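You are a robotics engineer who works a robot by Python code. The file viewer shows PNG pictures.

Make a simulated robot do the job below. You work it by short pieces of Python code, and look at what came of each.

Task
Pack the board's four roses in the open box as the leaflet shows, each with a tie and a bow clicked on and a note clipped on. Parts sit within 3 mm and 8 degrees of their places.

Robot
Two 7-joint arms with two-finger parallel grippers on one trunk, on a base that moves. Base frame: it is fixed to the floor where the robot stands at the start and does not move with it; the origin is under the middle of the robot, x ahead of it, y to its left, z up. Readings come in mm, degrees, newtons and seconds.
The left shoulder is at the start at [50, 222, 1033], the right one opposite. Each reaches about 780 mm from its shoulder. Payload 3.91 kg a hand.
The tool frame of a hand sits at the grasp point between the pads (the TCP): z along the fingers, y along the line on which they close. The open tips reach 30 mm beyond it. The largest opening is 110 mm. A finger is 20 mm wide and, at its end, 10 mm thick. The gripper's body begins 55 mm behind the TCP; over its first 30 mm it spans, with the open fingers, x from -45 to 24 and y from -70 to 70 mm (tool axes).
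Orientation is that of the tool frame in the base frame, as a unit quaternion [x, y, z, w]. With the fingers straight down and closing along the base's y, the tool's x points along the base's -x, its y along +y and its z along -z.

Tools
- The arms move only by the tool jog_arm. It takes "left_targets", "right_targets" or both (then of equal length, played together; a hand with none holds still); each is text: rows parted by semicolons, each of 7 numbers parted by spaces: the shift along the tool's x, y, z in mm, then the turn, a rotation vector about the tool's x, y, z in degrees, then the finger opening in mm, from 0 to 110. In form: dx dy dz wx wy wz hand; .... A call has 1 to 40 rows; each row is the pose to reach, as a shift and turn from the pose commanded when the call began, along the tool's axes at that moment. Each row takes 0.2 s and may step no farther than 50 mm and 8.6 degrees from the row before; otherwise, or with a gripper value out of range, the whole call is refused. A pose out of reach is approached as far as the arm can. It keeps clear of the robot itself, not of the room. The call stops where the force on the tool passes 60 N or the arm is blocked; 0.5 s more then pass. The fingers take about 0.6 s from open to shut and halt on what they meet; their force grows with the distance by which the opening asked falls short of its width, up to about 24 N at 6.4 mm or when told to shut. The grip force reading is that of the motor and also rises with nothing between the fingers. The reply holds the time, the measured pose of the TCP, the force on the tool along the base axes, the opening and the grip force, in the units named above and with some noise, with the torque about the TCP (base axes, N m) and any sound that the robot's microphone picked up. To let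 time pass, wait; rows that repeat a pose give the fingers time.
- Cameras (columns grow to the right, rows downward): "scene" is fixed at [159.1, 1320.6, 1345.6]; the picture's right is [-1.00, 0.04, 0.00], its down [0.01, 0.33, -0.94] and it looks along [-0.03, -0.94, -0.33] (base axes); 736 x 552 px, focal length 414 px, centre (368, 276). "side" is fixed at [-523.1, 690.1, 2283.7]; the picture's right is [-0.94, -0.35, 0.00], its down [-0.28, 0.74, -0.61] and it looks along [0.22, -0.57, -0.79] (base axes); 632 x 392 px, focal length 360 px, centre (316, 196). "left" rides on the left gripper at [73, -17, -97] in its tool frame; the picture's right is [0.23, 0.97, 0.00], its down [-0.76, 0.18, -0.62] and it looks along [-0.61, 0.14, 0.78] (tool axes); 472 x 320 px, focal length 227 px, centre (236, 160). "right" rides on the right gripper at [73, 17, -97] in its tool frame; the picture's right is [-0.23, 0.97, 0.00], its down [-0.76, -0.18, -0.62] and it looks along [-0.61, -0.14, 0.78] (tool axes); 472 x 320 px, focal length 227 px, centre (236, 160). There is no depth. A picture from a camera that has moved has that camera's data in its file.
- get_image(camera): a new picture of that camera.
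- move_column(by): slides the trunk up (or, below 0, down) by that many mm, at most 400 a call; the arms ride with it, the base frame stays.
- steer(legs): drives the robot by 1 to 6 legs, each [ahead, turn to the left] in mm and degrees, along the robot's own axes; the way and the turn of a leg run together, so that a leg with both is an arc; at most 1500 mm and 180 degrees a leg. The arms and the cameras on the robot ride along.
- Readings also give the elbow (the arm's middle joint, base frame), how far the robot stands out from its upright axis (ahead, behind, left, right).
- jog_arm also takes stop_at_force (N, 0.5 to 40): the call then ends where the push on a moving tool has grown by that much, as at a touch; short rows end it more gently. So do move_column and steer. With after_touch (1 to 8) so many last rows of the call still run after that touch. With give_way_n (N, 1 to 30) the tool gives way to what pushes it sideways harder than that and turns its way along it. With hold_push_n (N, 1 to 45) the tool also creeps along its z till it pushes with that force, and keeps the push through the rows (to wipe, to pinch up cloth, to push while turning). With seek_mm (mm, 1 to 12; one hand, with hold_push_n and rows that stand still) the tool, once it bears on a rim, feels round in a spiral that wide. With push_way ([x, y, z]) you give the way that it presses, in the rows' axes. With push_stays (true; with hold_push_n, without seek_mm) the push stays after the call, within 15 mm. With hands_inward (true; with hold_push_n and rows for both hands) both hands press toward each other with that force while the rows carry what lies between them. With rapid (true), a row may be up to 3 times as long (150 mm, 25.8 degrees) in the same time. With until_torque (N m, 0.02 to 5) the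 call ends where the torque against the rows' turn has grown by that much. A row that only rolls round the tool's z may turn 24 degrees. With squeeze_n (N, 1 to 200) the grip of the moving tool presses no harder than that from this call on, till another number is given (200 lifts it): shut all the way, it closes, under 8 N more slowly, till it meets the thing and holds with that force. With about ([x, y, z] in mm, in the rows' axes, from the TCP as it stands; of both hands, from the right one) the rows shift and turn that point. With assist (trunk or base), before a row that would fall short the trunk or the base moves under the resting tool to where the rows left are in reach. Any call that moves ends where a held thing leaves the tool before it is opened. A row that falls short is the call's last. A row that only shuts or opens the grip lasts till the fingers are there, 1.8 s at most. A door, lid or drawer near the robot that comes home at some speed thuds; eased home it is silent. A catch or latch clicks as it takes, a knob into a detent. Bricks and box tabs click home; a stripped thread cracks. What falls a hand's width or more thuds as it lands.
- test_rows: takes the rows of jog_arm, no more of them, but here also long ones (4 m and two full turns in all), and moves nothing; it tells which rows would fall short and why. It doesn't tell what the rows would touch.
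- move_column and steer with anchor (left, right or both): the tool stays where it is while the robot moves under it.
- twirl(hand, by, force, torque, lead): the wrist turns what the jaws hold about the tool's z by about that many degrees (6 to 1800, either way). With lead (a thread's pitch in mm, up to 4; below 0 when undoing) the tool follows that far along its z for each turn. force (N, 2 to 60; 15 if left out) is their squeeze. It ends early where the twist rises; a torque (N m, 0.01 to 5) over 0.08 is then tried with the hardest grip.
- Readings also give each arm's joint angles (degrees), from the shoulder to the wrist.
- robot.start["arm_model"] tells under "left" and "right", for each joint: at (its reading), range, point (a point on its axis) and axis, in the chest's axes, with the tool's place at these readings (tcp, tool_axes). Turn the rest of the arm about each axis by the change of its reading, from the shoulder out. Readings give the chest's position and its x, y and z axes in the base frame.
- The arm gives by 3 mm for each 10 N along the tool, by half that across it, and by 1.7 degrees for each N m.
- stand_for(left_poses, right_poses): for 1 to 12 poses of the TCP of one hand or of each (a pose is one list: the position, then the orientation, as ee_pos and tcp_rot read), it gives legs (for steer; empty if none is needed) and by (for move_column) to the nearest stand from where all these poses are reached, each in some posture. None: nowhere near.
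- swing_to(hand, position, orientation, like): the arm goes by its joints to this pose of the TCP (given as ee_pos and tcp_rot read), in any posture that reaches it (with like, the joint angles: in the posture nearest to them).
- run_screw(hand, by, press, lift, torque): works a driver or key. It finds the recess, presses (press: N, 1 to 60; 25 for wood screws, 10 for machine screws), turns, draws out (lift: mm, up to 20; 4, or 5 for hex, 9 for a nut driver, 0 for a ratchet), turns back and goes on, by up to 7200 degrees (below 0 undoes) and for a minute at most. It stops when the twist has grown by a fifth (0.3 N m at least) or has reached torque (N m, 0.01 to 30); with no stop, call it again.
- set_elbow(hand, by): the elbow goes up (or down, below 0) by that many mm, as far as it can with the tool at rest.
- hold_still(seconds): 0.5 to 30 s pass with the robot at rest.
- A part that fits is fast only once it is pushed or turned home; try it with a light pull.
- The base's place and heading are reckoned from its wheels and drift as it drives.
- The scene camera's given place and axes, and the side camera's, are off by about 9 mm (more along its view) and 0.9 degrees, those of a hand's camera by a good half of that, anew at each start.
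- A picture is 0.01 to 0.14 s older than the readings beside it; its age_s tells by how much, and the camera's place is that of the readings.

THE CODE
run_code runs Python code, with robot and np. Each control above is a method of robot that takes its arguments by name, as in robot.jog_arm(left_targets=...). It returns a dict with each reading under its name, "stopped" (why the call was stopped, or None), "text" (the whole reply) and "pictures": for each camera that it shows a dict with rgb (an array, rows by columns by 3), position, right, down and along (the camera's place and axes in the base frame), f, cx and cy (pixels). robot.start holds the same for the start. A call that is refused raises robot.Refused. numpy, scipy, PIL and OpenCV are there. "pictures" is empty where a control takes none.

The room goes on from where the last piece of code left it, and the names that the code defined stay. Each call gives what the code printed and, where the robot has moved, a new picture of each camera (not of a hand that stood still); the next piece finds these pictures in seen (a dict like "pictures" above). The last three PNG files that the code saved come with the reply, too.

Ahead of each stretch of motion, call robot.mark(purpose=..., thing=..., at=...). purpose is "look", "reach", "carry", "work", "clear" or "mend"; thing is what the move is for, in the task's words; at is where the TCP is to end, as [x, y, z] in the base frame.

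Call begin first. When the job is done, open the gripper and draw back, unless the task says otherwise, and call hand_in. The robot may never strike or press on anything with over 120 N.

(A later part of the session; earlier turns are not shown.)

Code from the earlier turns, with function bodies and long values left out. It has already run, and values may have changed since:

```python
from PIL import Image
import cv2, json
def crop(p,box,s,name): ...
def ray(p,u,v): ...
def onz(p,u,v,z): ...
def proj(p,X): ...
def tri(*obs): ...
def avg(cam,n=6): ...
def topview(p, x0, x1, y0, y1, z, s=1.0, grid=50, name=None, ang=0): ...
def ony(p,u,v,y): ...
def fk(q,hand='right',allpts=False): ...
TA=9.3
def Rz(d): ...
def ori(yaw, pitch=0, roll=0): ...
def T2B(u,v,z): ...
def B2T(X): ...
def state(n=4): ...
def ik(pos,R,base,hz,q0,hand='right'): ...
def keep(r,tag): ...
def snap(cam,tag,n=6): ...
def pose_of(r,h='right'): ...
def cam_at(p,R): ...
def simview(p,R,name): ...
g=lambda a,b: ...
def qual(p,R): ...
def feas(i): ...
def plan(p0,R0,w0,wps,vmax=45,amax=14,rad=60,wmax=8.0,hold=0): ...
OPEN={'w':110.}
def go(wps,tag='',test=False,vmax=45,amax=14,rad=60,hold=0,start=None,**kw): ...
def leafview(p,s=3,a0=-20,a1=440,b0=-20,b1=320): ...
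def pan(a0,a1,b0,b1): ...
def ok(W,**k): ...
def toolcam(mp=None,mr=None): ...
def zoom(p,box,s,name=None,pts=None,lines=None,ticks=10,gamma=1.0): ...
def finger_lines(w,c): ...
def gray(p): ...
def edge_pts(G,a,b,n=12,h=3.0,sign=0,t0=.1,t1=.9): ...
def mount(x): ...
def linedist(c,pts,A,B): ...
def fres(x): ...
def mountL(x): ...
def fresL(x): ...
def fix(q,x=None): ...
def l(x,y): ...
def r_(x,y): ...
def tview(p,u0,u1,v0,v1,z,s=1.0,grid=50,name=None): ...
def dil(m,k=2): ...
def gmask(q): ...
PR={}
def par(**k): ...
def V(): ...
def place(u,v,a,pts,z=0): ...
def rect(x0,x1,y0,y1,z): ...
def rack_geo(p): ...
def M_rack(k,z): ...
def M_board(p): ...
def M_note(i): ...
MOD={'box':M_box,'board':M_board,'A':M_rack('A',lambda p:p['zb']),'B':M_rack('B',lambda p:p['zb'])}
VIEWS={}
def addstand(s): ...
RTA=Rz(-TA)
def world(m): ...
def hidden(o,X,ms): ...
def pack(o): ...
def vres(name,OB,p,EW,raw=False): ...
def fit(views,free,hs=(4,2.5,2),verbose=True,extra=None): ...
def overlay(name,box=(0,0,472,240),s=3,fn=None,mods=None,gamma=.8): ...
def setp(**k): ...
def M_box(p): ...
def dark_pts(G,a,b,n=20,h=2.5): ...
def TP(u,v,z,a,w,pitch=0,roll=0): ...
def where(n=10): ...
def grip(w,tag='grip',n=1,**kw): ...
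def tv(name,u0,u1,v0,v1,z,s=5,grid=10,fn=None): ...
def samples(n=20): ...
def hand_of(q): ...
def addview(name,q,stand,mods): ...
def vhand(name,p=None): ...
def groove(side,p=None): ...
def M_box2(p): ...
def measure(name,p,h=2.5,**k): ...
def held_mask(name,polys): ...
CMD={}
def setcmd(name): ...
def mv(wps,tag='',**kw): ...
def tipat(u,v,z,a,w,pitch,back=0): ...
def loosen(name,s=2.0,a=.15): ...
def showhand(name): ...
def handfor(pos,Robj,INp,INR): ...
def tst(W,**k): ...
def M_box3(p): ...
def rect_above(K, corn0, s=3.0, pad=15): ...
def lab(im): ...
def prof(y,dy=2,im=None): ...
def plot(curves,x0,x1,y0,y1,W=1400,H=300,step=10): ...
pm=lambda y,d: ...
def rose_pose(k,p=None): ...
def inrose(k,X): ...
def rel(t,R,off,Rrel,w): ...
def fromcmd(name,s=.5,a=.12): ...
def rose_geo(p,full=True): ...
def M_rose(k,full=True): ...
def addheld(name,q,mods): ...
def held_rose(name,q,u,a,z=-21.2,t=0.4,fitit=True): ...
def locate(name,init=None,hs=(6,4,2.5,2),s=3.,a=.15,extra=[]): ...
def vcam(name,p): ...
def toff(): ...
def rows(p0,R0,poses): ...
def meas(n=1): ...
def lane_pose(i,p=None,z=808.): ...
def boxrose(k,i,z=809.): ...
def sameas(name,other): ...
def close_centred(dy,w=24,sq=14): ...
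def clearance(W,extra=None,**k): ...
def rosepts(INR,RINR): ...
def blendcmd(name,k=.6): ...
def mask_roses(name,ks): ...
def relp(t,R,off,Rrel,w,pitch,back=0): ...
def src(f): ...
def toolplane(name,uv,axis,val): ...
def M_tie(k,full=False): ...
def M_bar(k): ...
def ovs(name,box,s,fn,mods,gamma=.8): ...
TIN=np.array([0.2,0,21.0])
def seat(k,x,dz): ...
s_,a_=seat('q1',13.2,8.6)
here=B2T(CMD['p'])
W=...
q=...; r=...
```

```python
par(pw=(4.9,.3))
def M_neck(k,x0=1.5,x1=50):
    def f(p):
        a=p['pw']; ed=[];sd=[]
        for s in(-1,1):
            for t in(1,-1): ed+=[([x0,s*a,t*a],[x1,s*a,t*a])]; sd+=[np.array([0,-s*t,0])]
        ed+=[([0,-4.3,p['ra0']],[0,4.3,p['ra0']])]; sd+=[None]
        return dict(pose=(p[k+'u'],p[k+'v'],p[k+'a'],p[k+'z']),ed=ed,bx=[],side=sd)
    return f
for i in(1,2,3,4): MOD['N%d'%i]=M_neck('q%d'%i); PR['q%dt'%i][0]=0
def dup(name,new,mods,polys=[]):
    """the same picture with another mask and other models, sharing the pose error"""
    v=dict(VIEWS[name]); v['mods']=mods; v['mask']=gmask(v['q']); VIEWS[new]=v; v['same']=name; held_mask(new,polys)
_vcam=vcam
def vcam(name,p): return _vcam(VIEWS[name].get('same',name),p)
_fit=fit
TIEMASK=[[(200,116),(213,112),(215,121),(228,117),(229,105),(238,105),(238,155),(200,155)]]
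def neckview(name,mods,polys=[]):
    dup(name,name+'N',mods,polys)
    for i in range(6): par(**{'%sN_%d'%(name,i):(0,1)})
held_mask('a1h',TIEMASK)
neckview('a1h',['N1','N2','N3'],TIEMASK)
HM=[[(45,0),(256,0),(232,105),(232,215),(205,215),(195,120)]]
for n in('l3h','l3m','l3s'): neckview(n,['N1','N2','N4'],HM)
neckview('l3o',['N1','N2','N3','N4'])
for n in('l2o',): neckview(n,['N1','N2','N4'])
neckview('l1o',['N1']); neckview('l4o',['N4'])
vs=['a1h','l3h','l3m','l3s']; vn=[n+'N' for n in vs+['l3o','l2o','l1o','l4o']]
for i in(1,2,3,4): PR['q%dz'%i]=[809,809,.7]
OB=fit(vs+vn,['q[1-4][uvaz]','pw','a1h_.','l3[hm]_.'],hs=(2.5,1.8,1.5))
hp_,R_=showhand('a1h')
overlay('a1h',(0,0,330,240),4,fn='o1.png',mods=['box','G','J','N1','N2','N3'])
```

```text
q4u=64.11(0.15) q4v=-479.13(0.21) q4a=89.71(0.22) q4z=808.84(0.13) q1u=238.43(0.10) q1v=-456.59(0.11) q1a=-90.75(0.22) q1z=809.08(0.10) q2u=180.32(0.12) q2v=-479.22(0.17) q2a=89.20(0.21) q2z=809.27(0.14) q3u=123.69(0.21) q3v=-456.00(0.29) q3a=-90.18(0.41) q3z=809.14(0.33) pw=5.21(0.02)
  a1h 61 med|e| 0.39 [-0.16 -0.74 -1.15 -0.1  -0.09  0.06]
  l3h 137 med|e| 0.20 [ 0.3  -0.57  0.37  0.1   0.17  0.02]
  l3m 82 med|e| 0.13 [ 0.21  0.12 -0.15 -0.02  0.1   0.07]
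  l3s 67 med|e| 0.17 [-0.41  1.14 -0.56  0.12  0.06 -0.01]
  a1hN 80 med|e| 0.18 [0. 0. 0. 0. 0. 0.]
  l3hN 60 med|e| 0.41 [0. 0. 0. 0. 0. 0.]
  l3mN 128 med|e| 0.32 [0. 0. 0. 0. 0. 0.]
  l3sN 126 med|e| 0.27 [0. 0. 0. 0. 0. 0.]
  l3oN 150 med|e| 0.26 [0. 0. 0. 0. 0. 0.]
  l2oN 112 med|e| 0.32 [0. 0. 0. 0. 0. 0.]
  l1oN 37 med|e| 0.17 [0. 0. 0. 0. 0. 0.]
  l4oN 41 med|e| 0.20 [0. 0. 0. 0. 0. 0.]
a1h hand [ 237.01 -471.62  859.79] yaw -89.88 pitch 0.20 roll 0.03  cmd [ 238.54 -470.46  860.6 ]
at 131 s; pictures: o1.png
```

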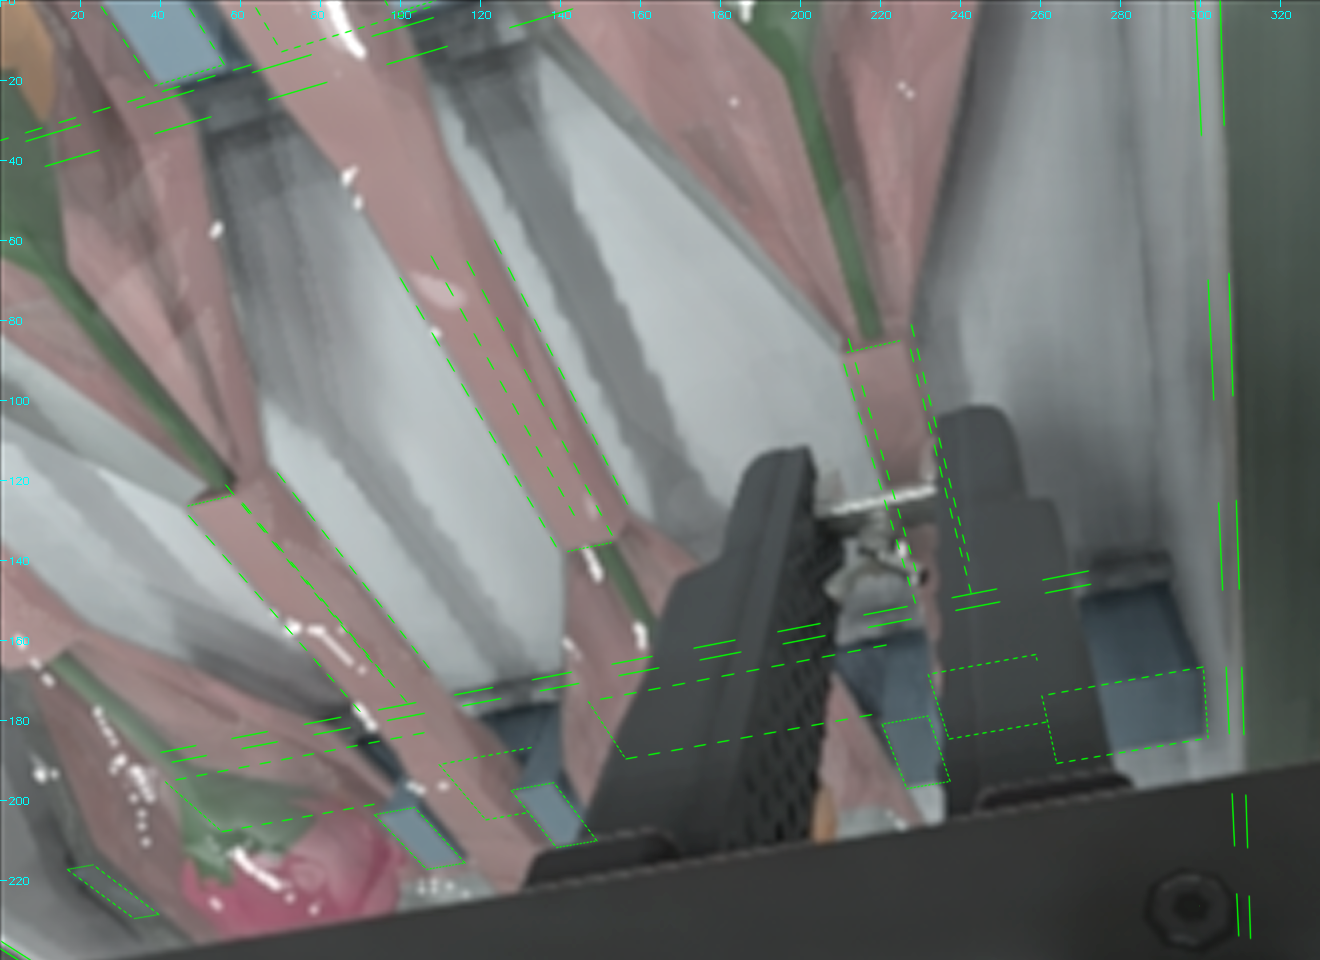

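```python
def neck_rel(name,k,xs=np.arange(2,19,1.),x_t=13.2):
    """silhouette of the pink neck by redness; returns lateral offset of the real neck from the model at each x"""
    p=V(); c=vcam(name,p); t,R=rose_pose(k); R=Rz(p[k+'a']); G=VIEWS[name]['G']; red=G[...,0]-(G[...,1]+G[...,2])/2; red=red/(G.mean(2)+10); out=[]
    cy=(R.T@(c['position']-t))[1]; sg=np.sign(cy) if abs(cy)>5 else 0; m=VIEWS.get(name+'N',VIEWS[name])['mask']
    for x in xs:
        res=[]
        for s in(-1,1):
            zz=-4.9 if s==sg else 4.9; ys=s*np.arange(2.5,8,.05); X=t+np.c_[np.full(len(ys),x),ys,np.full(len(ys),zz)]@R.T; uv=proj(c,X)-.5
            if uv.min()<1 or uv[:,0].max()>470 or uv[:,1].max()>318 or m[int(uv[60,1]),int(uv[60,0])]: res.append(np.nan); continue
            v=cv2.remap(red.astype(np.float32),uv[None,:,0].astype(np.float32),uv[None,:,1].astype(np.float32),cv2.INTER_LINEAR)[0]
            hi,lo=np.median(v[:20]),np.median(v[-20:]); f=np.clip((v-lo)/(hi-lo),0,1); res.append(s*(2.5+f.sum()*.05) if hi-lo>.05 else np.nan)
        out.append([x,*res])
    return np.array(out)
o=neck_rel('a1h','q1'); print(np.c_[o,o[:,1:].mean(1)].round(2))
addheld('a1t',VIEWS['a1h']['q'],[]); par(Tu=(-.2,1),Tv=(0,.3),Ta=(0,1),Tz=(-21,.4),Tt=(0,2),Tr=(0,1)); MOD['T']=M_tie('T'); MOD['TF']=M_tie('T',True)
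setp(tw=9.3); ovs('a1t',(195,100,245,160),16,'o1.png',['TF'],gamma=.8)
```

```text
[[ 2.   -5.28  5.06 -0.11]
 [ 3.   -5.28  5.02 -0.13]
 [ 4.   -5.19  5.01 -0.09]
 [ 5.   -5.08  4.94 -0.07]
 [ 6.   -5.02  4.84 -0.09]
 [ 7.   -4.94  4.92 -0.01]
 [ 8.   -4.93  4.87 -0.03]
 [ 9.   -4.94  4.84 -0.05]
 [10.   -4.99  4.85 -0.07]
 [11.   -5.    4.86 -0.07]
 [12.   -4.98  4.83 -0.08]
 [13.   -4.92  4.79 -0.06]
 [14.   -4.88   nan   nan]
 [15.   -4.89   nan   nan]
 [16.   -4.84   nan   nan]
 [17.   -4.78   nan   nan]
 [18.   -4.73   nan   nan]]
at 131 s; pictures: o1.png
```

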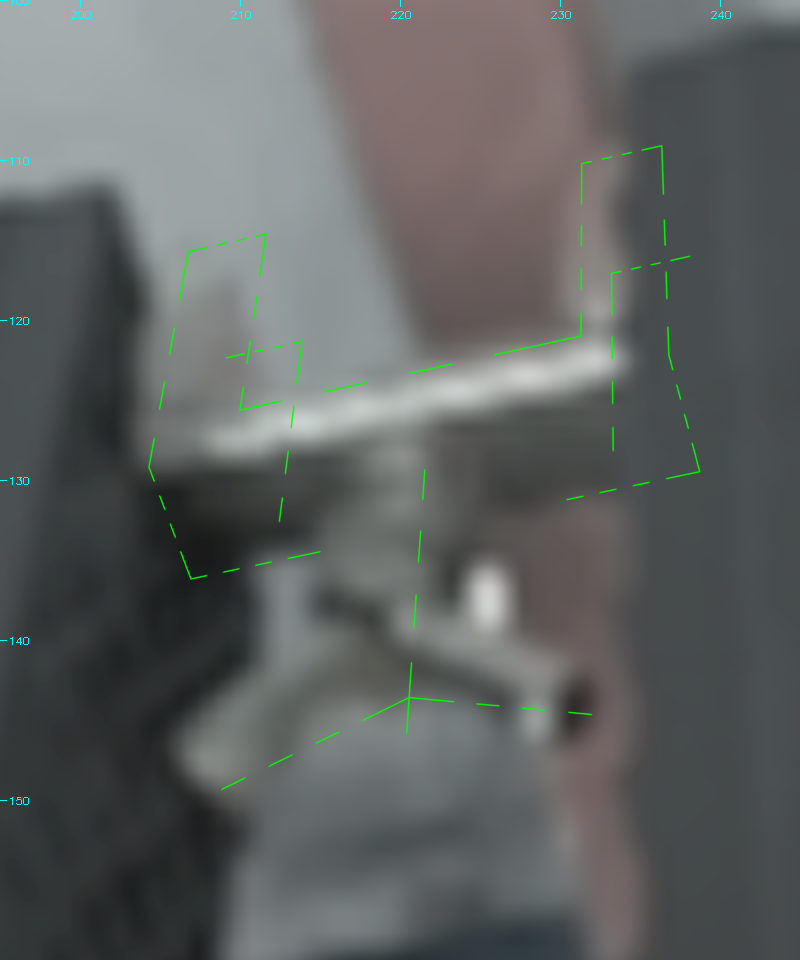

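```python
TIN=np.array([0.2,-0.55,21.0])
def extra_text(r): print([l for l in r['text'].split('\n') if not any(l.startswith(k) for k in('clock','left_','right_ee','right_tcp','right_wrist','right_width','right_grip','right_joint','right_elbow','trunk travel','robot x','stands out','chest','right joints'))])
def rowsto(pts,R=None,w=0):
    """rows through table-frame points, from the commanded pose"""
    R=CMD['R'] if R is None else R
    return rows(CMD['p'],CMD['R'],[(T2B(*x),R,w) for x in pts])
setcmd('a1h'); s_,a_=seat('q1',13.2,8.6); Rh=ori(TA-90.3); tgt=s_-RTA@Rh@TIN+[-.05,0,0]; print(tgt)
robot.mark(purpose='work',thing='first tie',at=[float(x) for x in T2B(*tgt)])
pts=[tgt+[0,0,dz] for dz in (18.5,15.5,13.5,11.5,9.5,7.5,5.5,4,2.5,1,0)]
r=robot.jog_arm(right_targets=rowsto(pts,Rh),stop_at_force=3); keep(r,'lower tie'); extra_text(r); where()
CMD['p'],CMD['R']=(T2B(*pts[-1]),Rh) if not r['stopped'] else meas()
q=snap('right','a1s',20); addview('a1s',q,'s3',['box','G','J']); mask_roses('a1s',['q1','q2','q3','q4']); held_mask('a1s',TIEMASK); neckview('a1s',['N1','N2','N3'],TIEMASK)
ovs('a1s',(180,70,280,160),10,'o1.png',['N1'])
```

```text
[ 238.76 -469.99  838.6 ]
lower tie | stopped: None | t 133.8
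  R [709.1, -361.0, 840.1] [0.652, 0.758, 0.003, -0.002] F [0.3, 0.5, 0.1] T [0.0, 0.03, 0.02] w 17.2 g 24.3 q [82.1, 104.1, -96.1, 77.4, -84.7, 76.9, -85.7]
['stops so far: 1']
   at u,v,z [ 239.5  -469.51  839.52] yaw -90.53 pitch -0.40 roll 0.10
at 134 s; pictures: scene, right, side, o1.png
```

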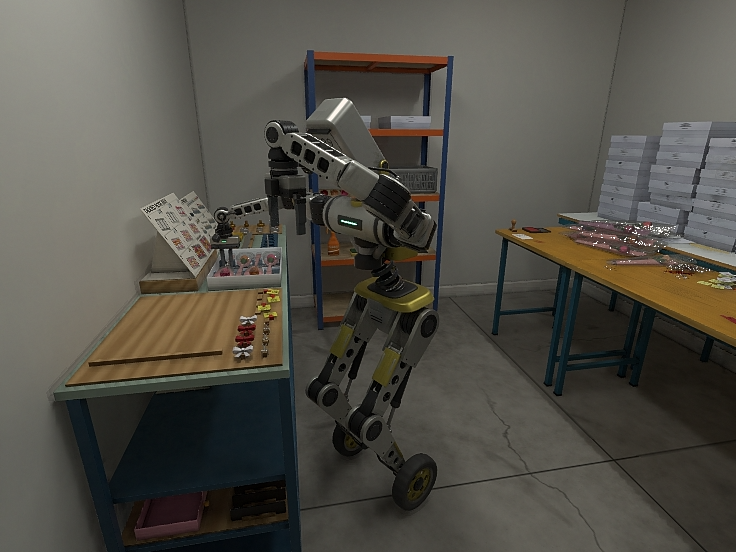

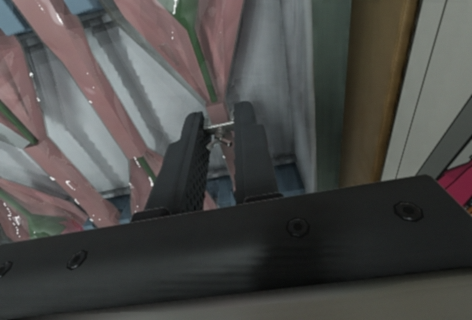

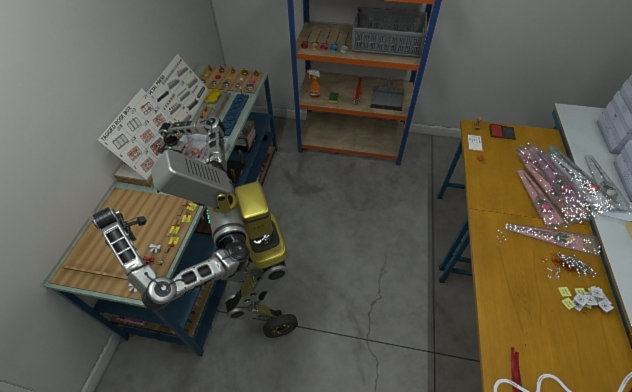

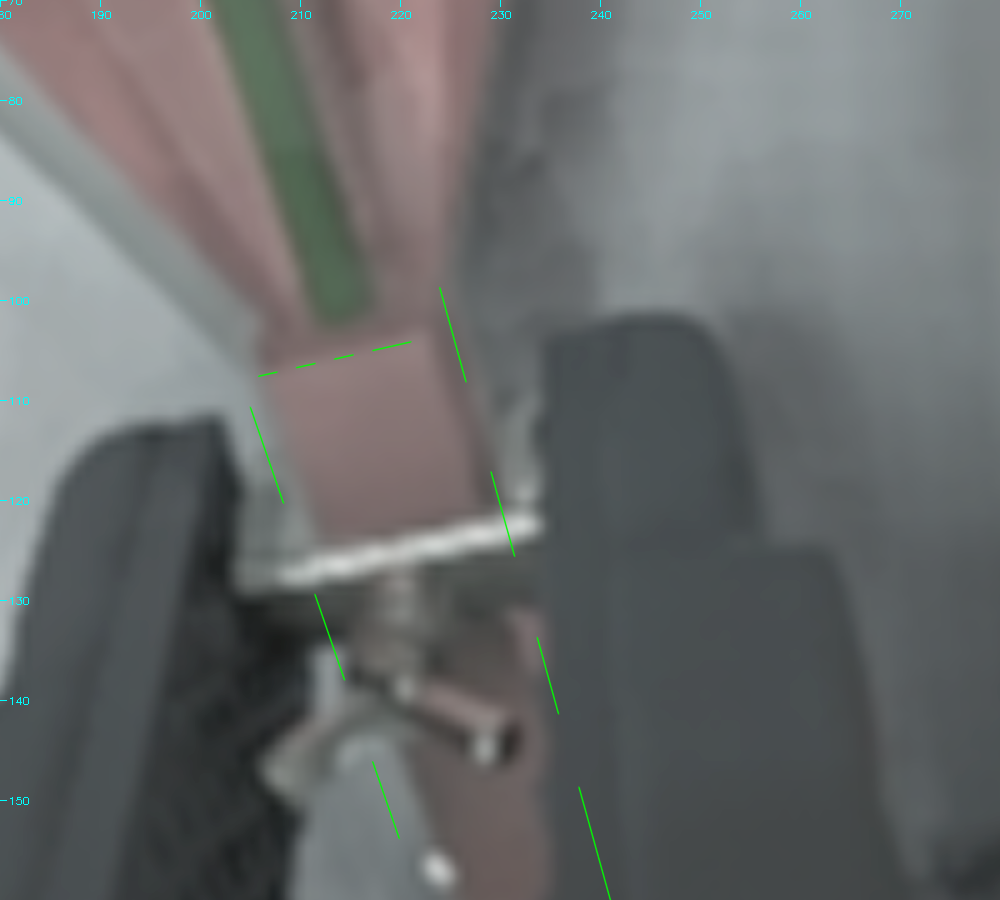

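```python
loosen('a1s',1.5,.1); VIEWS['a1sN']['mods']=['N2','N3']
fit(['a1s','a1sN'],['a1s_.'],hs=(2.5,1.8,1.5)); hp_,R_=showhand('a1s')
VIEWS['a1sN']['mods']=['N1']; old={k:list(PR[k]) for k in('q1u','q1v','q1a')}
fit(['a1sN'],['q1[uv]'],hs=(2.5,1.8,1.5)); print('tie in rose',Rz(PR['q1a'][0]).T@(hp_+R_@TIN-rose_pose('q1')[0]))
print(neck_rel('a1s','q1',np.arange(2,12,1.)).round(2))
overlay('a1s',(0,0,330,240),4,fn='o1.png',mods=['box','G','J','N1','N2','N3'])
```

```text
a1s 59 med|e| 0.26 [-0.01 -0.95 -0.9   0.01  0.05  0.1 ]
  a1sN 78 med|e| 0.22 [0. 0. 0. 0. 0. 0.]
a1s hand [ 239.34 -470.44  838.62] yaw -90.43 pitch -0.41 roll 0.05  cmd [ 238.76 -469.99  838.6 ]
q1u=239.70(0.14) q1v=-456.75(0.14)
  a1sN 8 med|e| 0.09 [0. 0. 0. 0. 0. 0.]
tie in rose [13.35 -0.72  8.54]
[[ 2.     nan  4.44]
 [ 3.     nan  4.35]
 [ 4.     nan  4.32]
 [ 5.     nan  4.41]
 [ 6.     nan  4.37]
 [ 7.     nan  4.42]
 [ 8.     nan  4.41]
 [ 9.     nan   nan]
 [10.     nan   nan]
 [11.     nan   nan]]
at 134 s; pictures: o1.png
```

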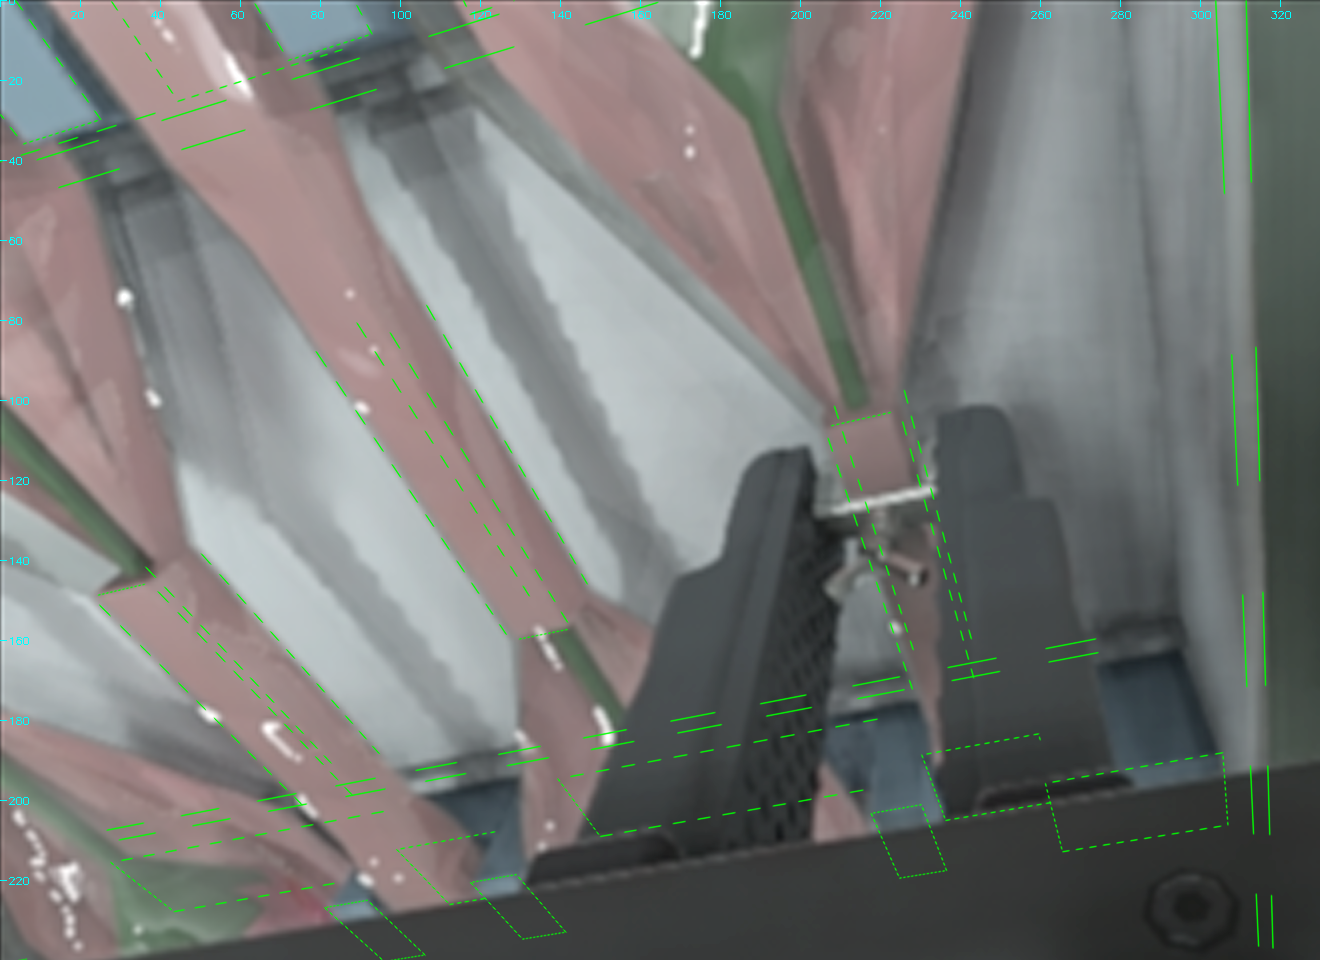

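```python
PR['q1u'][0]=239.1
r=robot.jog_arm(right_targets='; '.join('0 0 %.1f 0 0 0 0'%z for z in (1,2,3,4,5,6)),stop_at_force=10); keep(r,'press tie'); extra_text(r); where()
q=snap('right','a1p',20); zoom(q,(180,70,280,160),10,'o1.png',gamma=.8)
```

```text
press tie | stopped: None | t 135.2
  R [710.0, -362.5, 837.7] [0.652, 0.758, 0.003, -0.001] F [-0.7, 0.0, 7.1] T [0.02, 0.03, 0.0] w 17.2 g 24.0 q [81.9, 103.9, -96.5, 77.2, -84.4, 76.3, -85.8]
['heard: snap', 'stops so far: 1']
   at u,v,z [ 238.87 -469.4   837.43] yaw -90.54 pitch -0.35 roll 0.13
at 135 s; pictures: scene, side, o1.png
```

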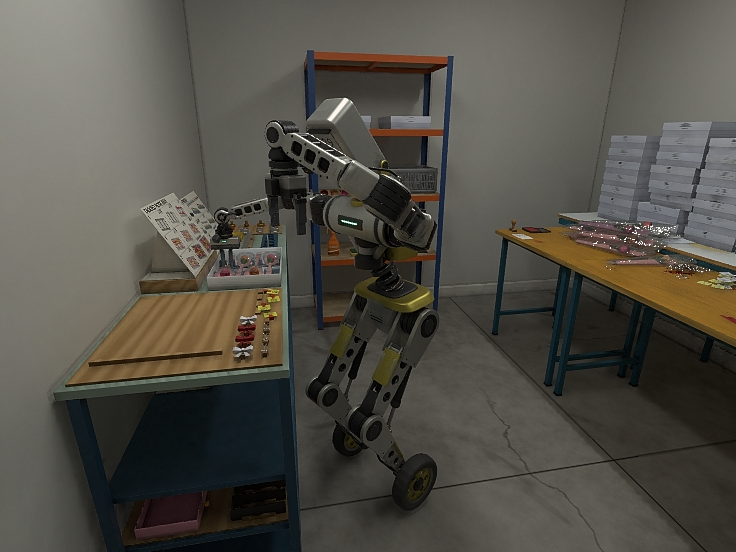

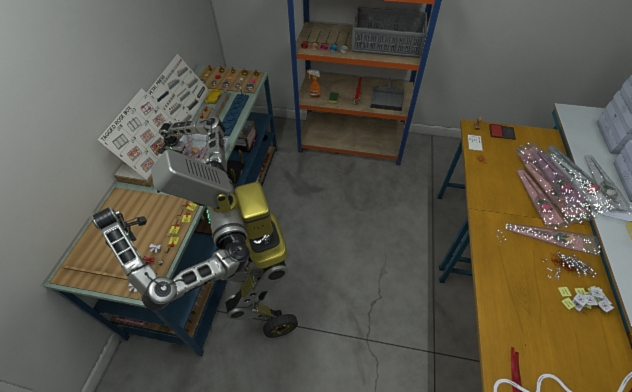

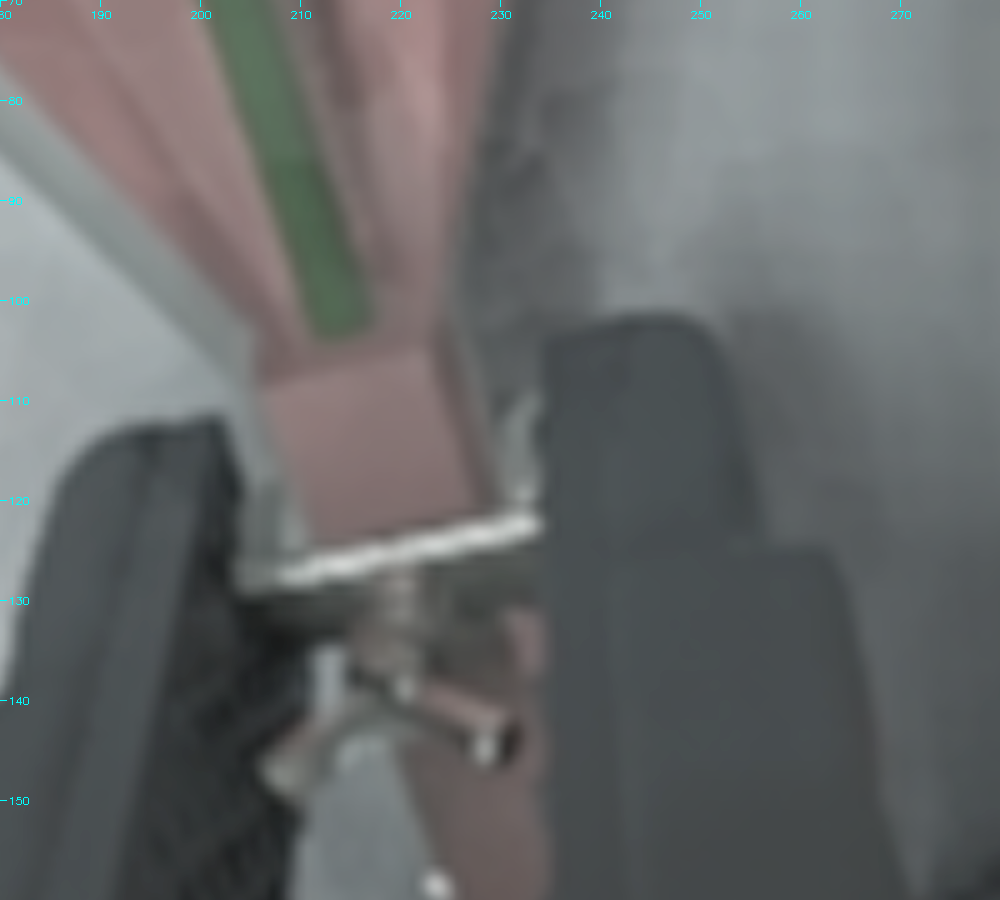

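```python
CMD['p']=CMD['p']+CMD['R'][:,2]*6
r=robot.jog_arm(right_targets='0 0 -5 0 0 0 0; 0 0 -9 0 0 0 0',stop_at_force=None) if False else robot.jog_arm(right_targets='0 0 -5 0 0 0 0; 0 0 -9 0 0 0 0')
CMD['p']=CMD['p']-CMD['R'][:,2]*9; keep(r,'pull'); extra_text(r); where()
q2=snap('right','a1u',20); a=zoom(q,(180,70,260,160),8,None,gamma=.8); b=zoom(q2,(180,70,260,160),8,None,gamma=.8); Image.fromarray(np.hstack([a,b])).save('o1.png')
addview('a1u',q2,'s3',['box','G','J']); mask_roses('a1u',['q1','q2','q3','q4']); held_mask('a1u',TIEMASK); neckview('a1u',['N2','N3'],TIEMASK); loosen('a1u',1.5,.1)
fit(['a1u','a1uN'],['a1u_.'],hs=(2.5,1.8,1.5)); hp_,R_=showhand('a1u')
```

```text
pull | stopped: None | t 135.9
  R [709.0, -362.3, 843.3] [0.652, 0.758, 0.003, -0.002] F [-0.5, -1.2, 0.1] T [-0.03, 0.0, -0.01] w 17.2 g 23.8 q [81.9, 104.3, -95.3, 77.5, -84.8, 77.5, -85.7]
['stops so far: 1']
   at u,v,z [ 238.68 -470.49  842.94] yaw -90.49 pitch -0.30 roll 0.04

  a1u 59 med|e| 0.15 [ 0.51 -0.39 -1.23 -0.02  0.03  0.05]
  a1uN 77 med|e| 0.16 [0. 0. 0. 0. 0. 0.]
a1u hand [ 239.12 -470.96  841.71] yaw -90.44 pitch -0.29 roll 0.01  cmd [ 238.76 -469.99  841.6 ]
at 136 s; pictures: scene, right, side, o1.png
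```

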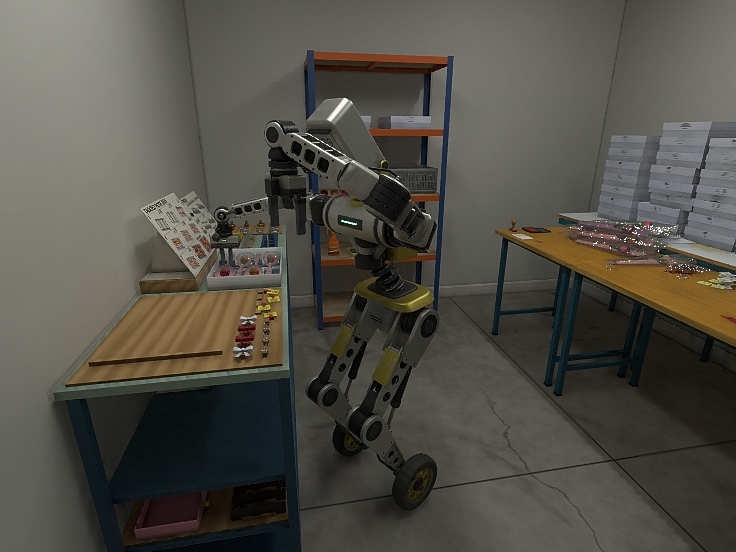

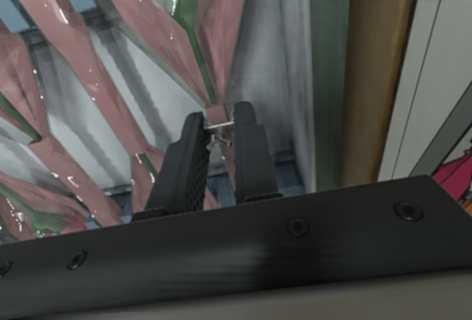

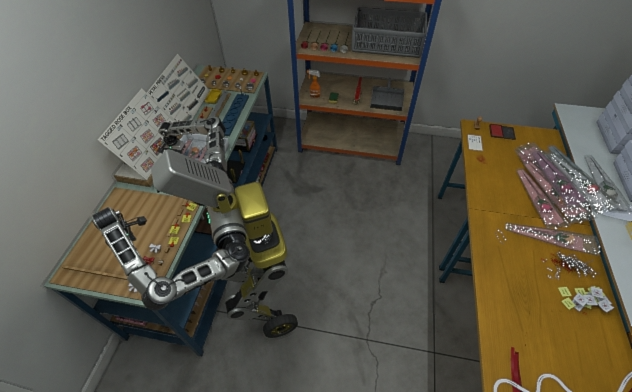

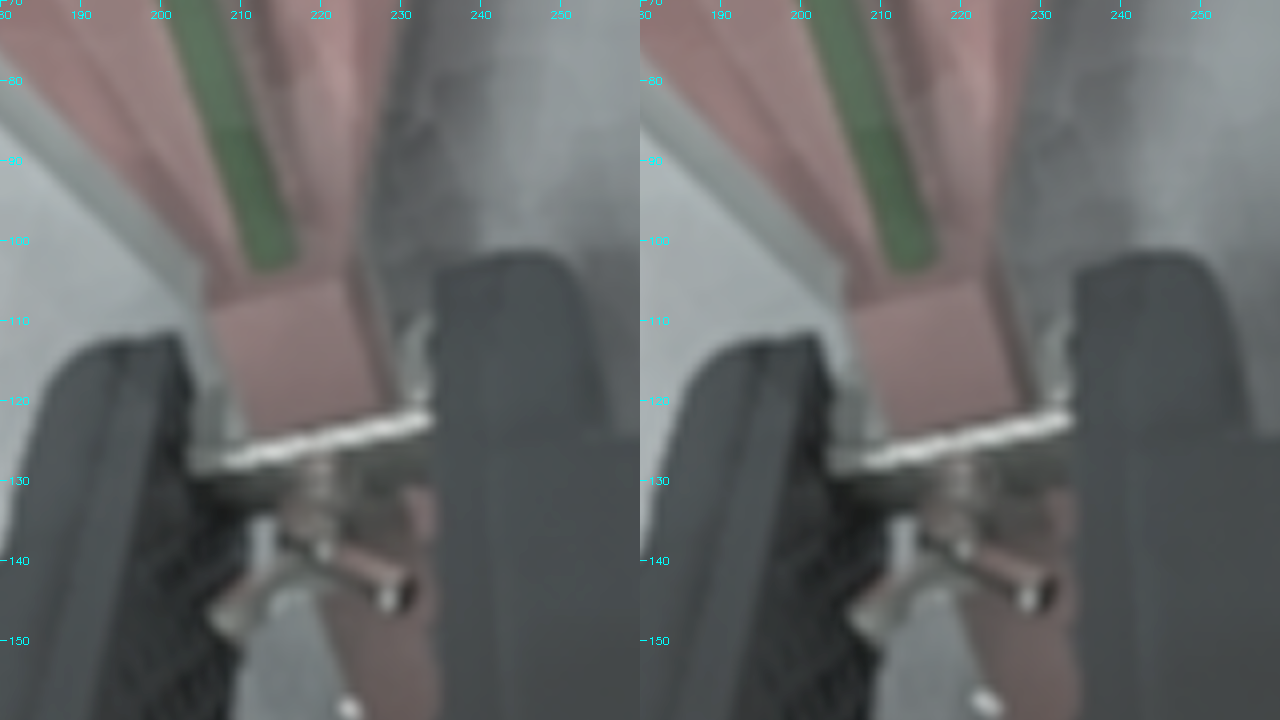

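```python
def release(dz,w,dx=0,dy=0):
    r=robot.jog_arm(right_targets='%.2f %.2f %.2f 0 0 0 0; %.2f %.2f %.2f 0 0 0 0; %.2f %.2f %.2f 0 0 0 %.1f'%(dx,dy,dz,dx,dy,dz,dx,dy,dz,w)); OPEN['w']=w
    CMD['p']=CMD['p']+CMD['R']@[dx,dy,dz]; keep(r,'release'); extra_text(r); return r
robot.mark(purpose='clear',thing='first tie',at=[float(x) for x in CMD['p']+[0,0,60]])
release(4,29,dx=.3,dy=-.3)
q=snap('right','a1o',12); zoom(q,(170,70,280,170),8,'o2.png',gamma=.8)
here=B2T(CMD['p'])
W=[TP(here[0],here[1],895,-90,30),TP(160,-170,905,-90,32),TP(56,138,895,-90,34),TP(53.5,141,854,-90,34)]
if tst(W,rad=40):
    robot.mark(purpose='reach',thing='second tie',at=[float(x) for x in T2B(53.5,141,821)])
    r=mv(W,'to tie1',rad=40)
    q=snap('right','t1h',20); addview('t1h',q,'s3',['board','t1','k1']); ovs('t1h',(190,60,270,140),12,'o1.png',['t1F','k1'])
```

```text
release | stopped: None | t 136.8
  R [708.7, -360.1, 838.9] [0.651, 0.759, 0.004, -0.003] F [-0.6, -0.3, 0.0] T [0.0, 0.0, -0.03] w 29.5 g 0.1 q [84.2, 104.3, -97.6, 77.7, -85.3, 77.2, -85.5]
['right_mean force: [-0.45, 0.4, 0.1]', 'stops so far: 1']
20 every row is in reach
to tie1 | stopped: None | t 141.4
  R [431.0, 211.8, 855.9] [0.65, 0.76, 0.0, -0.003] F [0.1, -0.5, 1.0] T [0.0, 0.03, 0.0] w 34.5 g 0.1 q [83.9, 24.1, -90.7, 103.8, -96.1, 87.9, 21.4]
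   ["right joints allow a turn about the tool's z of: [150.0, -190.0]", 'stops so far: 1']
   at u,v,z [ 56.2  141.08 855.73] yaw -90.31 pitch -0.31 roll -0.20
at 141 s; pictures: scene, right, side, o2.png, o1.png
```

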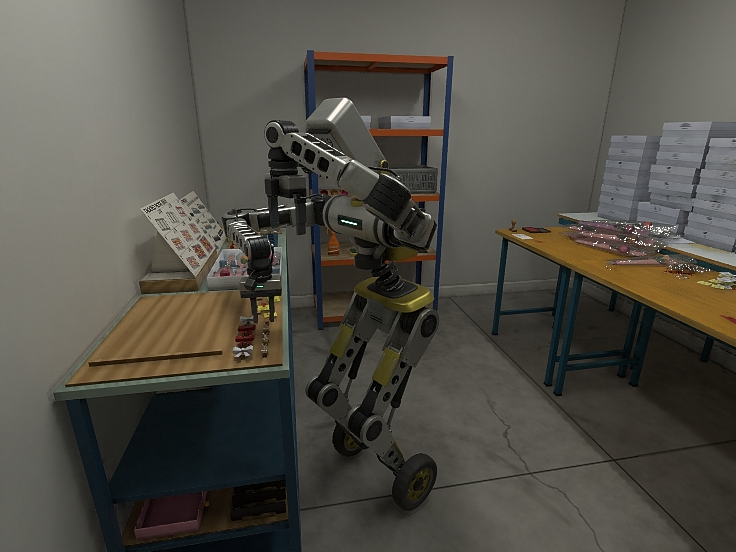

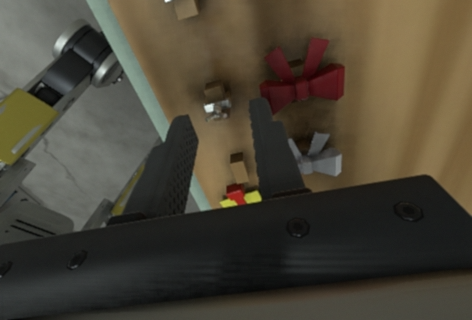

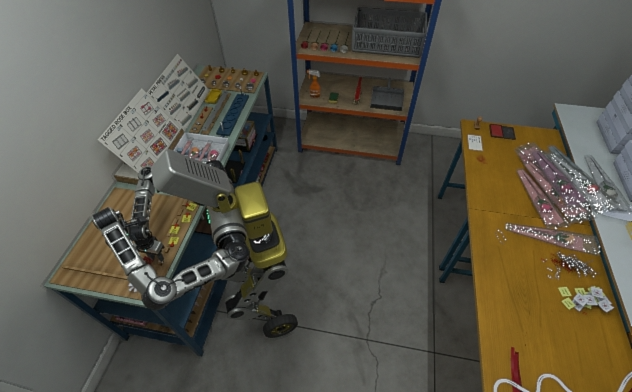

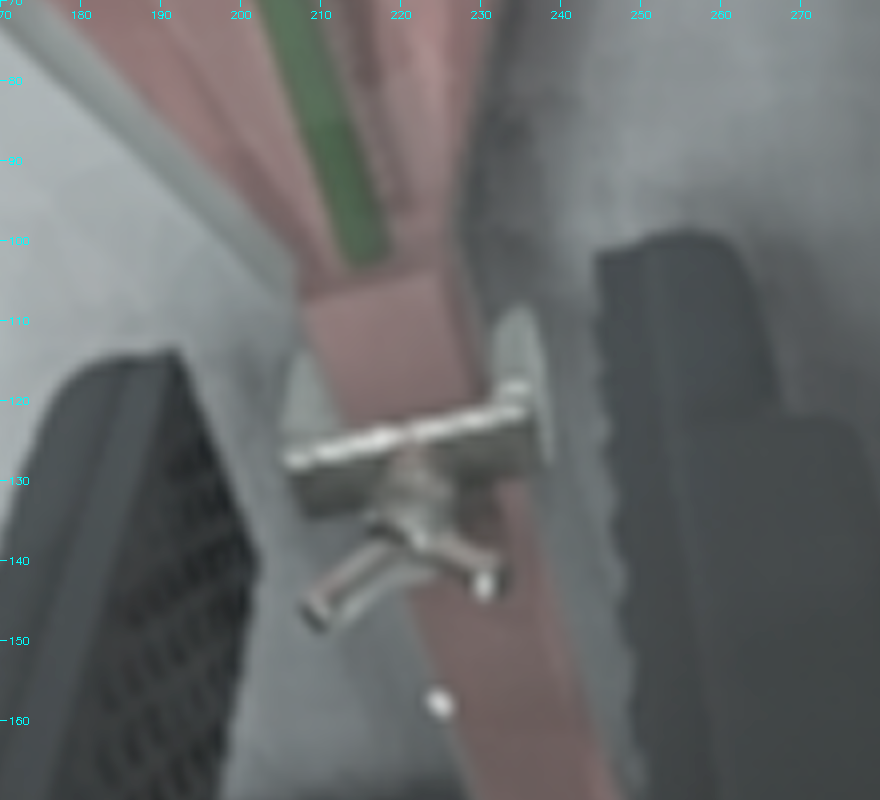

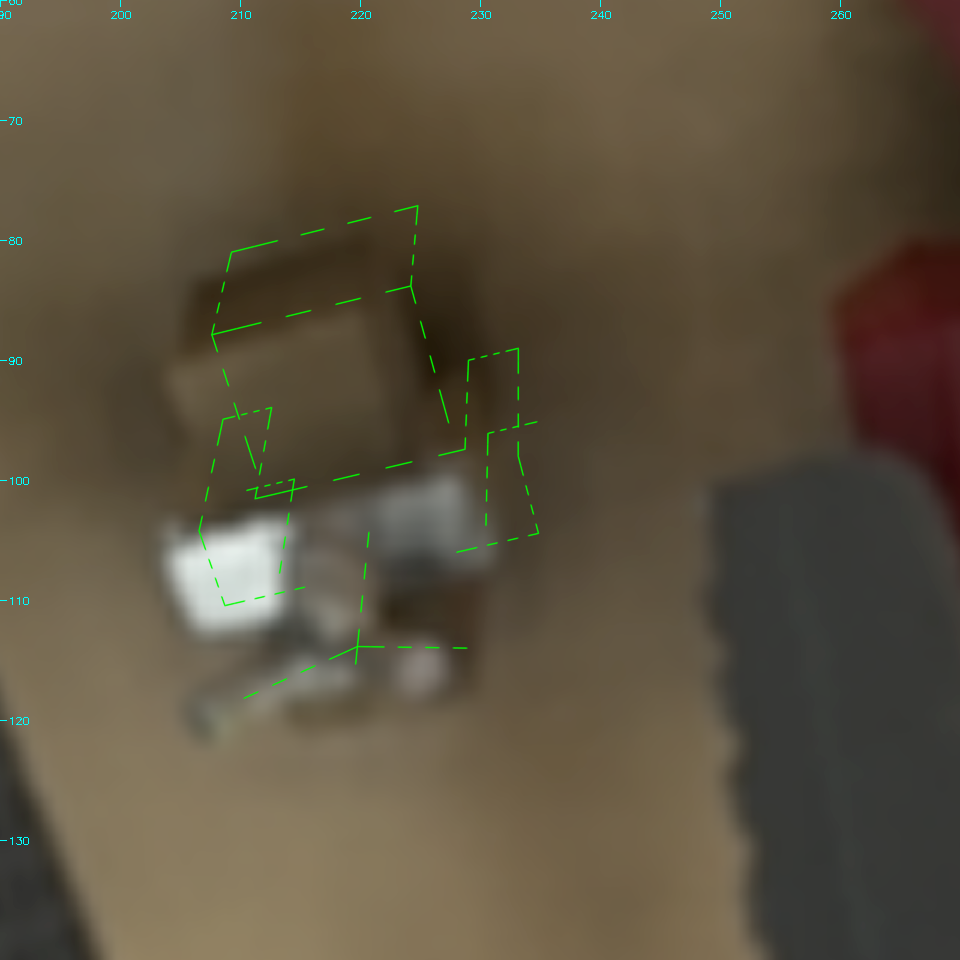

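```python
def M_bar(k,both=False):
    def f(p):
        l,w,h=p['bl'],p['bw'],p['bh']; ed=[];side=[]
        for s in(-1,1):
            ed+=[([s*l,-w,h],[s*l,w,h]),([s*l,-w,0],[s*l,w,0])]; side+=[None if both else np.array([s,0,0.]),np.array([s,0,0.])]
            for sy in(-1,1): ed+=[([s*l,sy*w,h],[s*(0 if both else 4),sy*w,h]),([s*l,sy*w,h],[s*l,sy*w,0])]; side+=[None if both else np.array([s,0,0.]),np.array([s,0,0.])]
        return dict(pose=(p[k+'u'],p[k+'v'],p[k+'a'],p['zb']),ed=ed,bx=[],side=side)
    return f
for i in range(4): MOD['k%dE'%i]=M_bar('k%d'%i,True)
setp(bw=5.6,t1u=51.8,k1u=51.8,t1v=139.8,k1v=140.2,k2u=51,t2u=51)
VIEWS['t1h']['mods']=['board','t1','k1','k0E']; loosen('t1h',1.,.1)
fit(['t1h'],['t1[uv]','k1[uv]','t1h_.','bl'],hs=(2.5,1.5,1.5)); hp_,R_=showhand('t1h')
ovs('t1h',(160,0,280,190),6,'o1.png',['t1F','k1','k0E','k2','t2F'])
ovs('t1h',(190,70,250,130),14,'o2.png',['t1F','k1'])
```

```text
bl=12.25(0.19) t1u=52.86(0.22) t1v=139.76(0.32) k1u=52.01(0.24) k1v=139.96(0.33)
  t1h 69 med|e| 0.09 [ 0.98  0.16 -0.2   0.   -0.02 -0.03]
t1h hand [ 57.19 141.08 855.53] yaw -90.35 pitch -0.31 roll -0.18  cmd [ 53.5 141.  854. ]
at 141 s; pictures: o1.png, o2.png
```

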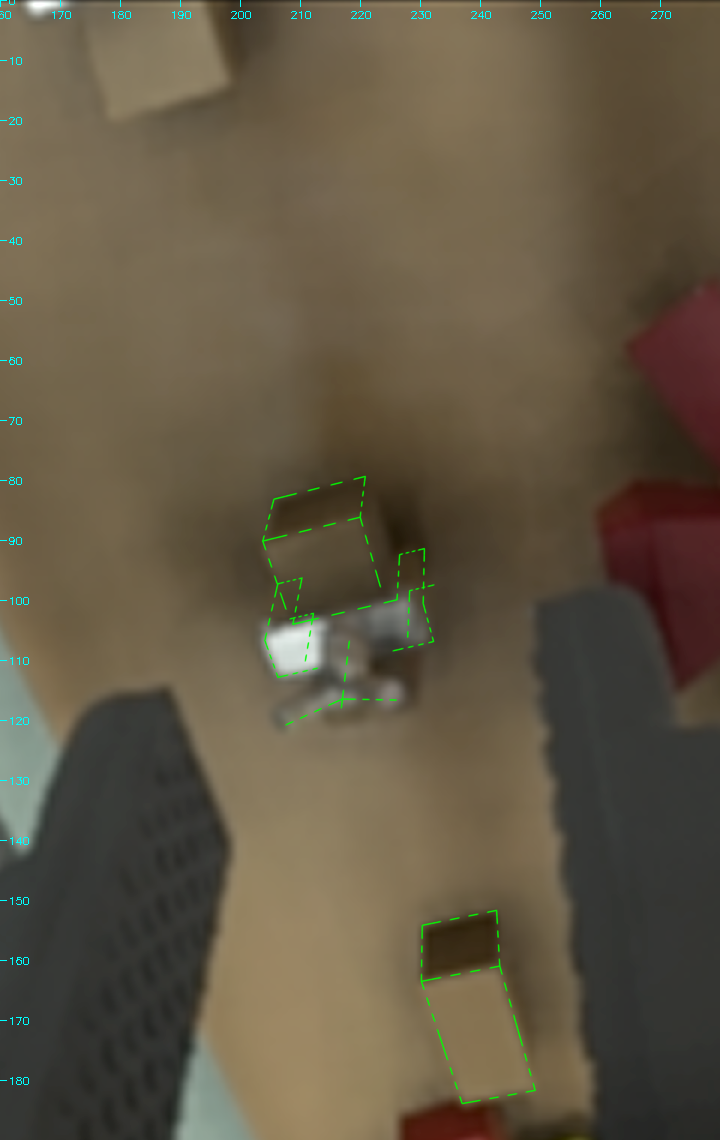

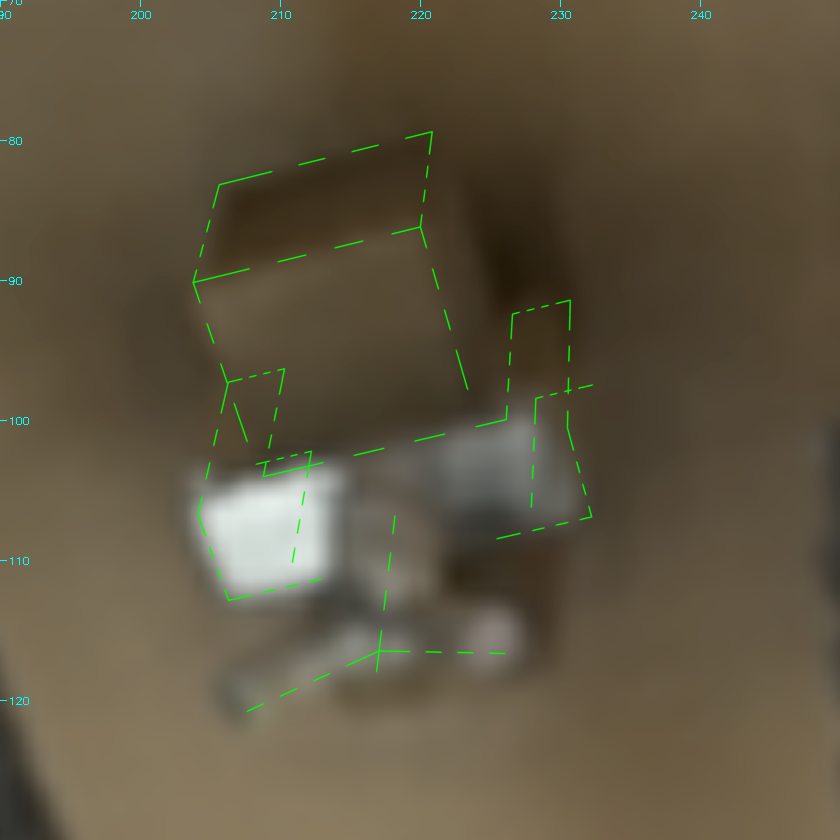

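```python
blendcmd('t1h',.9)
Gt=TP(52.6,139.7,821.3,-90,27)
r=mv([Gt],'down t1',vmax=16,amax=8)
q=snap('right','t1g',20); addview('t1g',q,'s3',['board','t1','k1','k0E']); loosen('t1g',1.,.08)
fit(['t1h','t1g'],['t1[uv]','k1[uv]','t1[hg]_.'],hs=(2.5,1.5,1.5)); hp_,R_=showhand('t1g'); print('tie in hand',R_.T@(rose_pose('t1')[0]-hp_),'bar',R_.T@(rose_pose('k1')[0]-hp_))
ovs('t1g',(180,70,280,160),10,'o1.png',['t1F','k1'],gamma=.65)
```

```text
down t1 | stopped: None | t 143.0
  R [427.0, 211.3, 822.5] [0.648, 0.762, 0.002, -0.003] F [0.1, -0.3, 0.9] T [0.0, -0.01, 0.04] w 27.3 g 0.0 q [81.7, 23.6, -94.4, 103.3, -99.2, 84.0, 21.6]
   ["right joints allow a turn about the tool's z of: [150.0, -190.0]", 'stops so far: 1']
   at u,v,z [ 52.42 140.72 822.54] yaw -89.97 pitch -0.31 roll -0.05
t1u=52.83(0.16) t1v=139.81(0.23) k1u=52.03(0.16) k1v=140.05(0.25)
  t1h 69 med|e| 0.08 [ 0.98  0.26 -0.11  0.   -0.02 -0.04]
  t1g 65 med|e| 0.14 [ 0.71  0.   -0.76  0.01  0.01  0.02]
t1g hand [ 53.12 140.61 821.78] yaw -89.96 pitch -0.31 roll -0.06  cmd [ 52.6 139.7 821.3]
tie in hand [-0.92 -0.27 21.45] bar [-0.77 -1.06 37.33]
at 143 s; pictures: scene, right, side, o1.png
```

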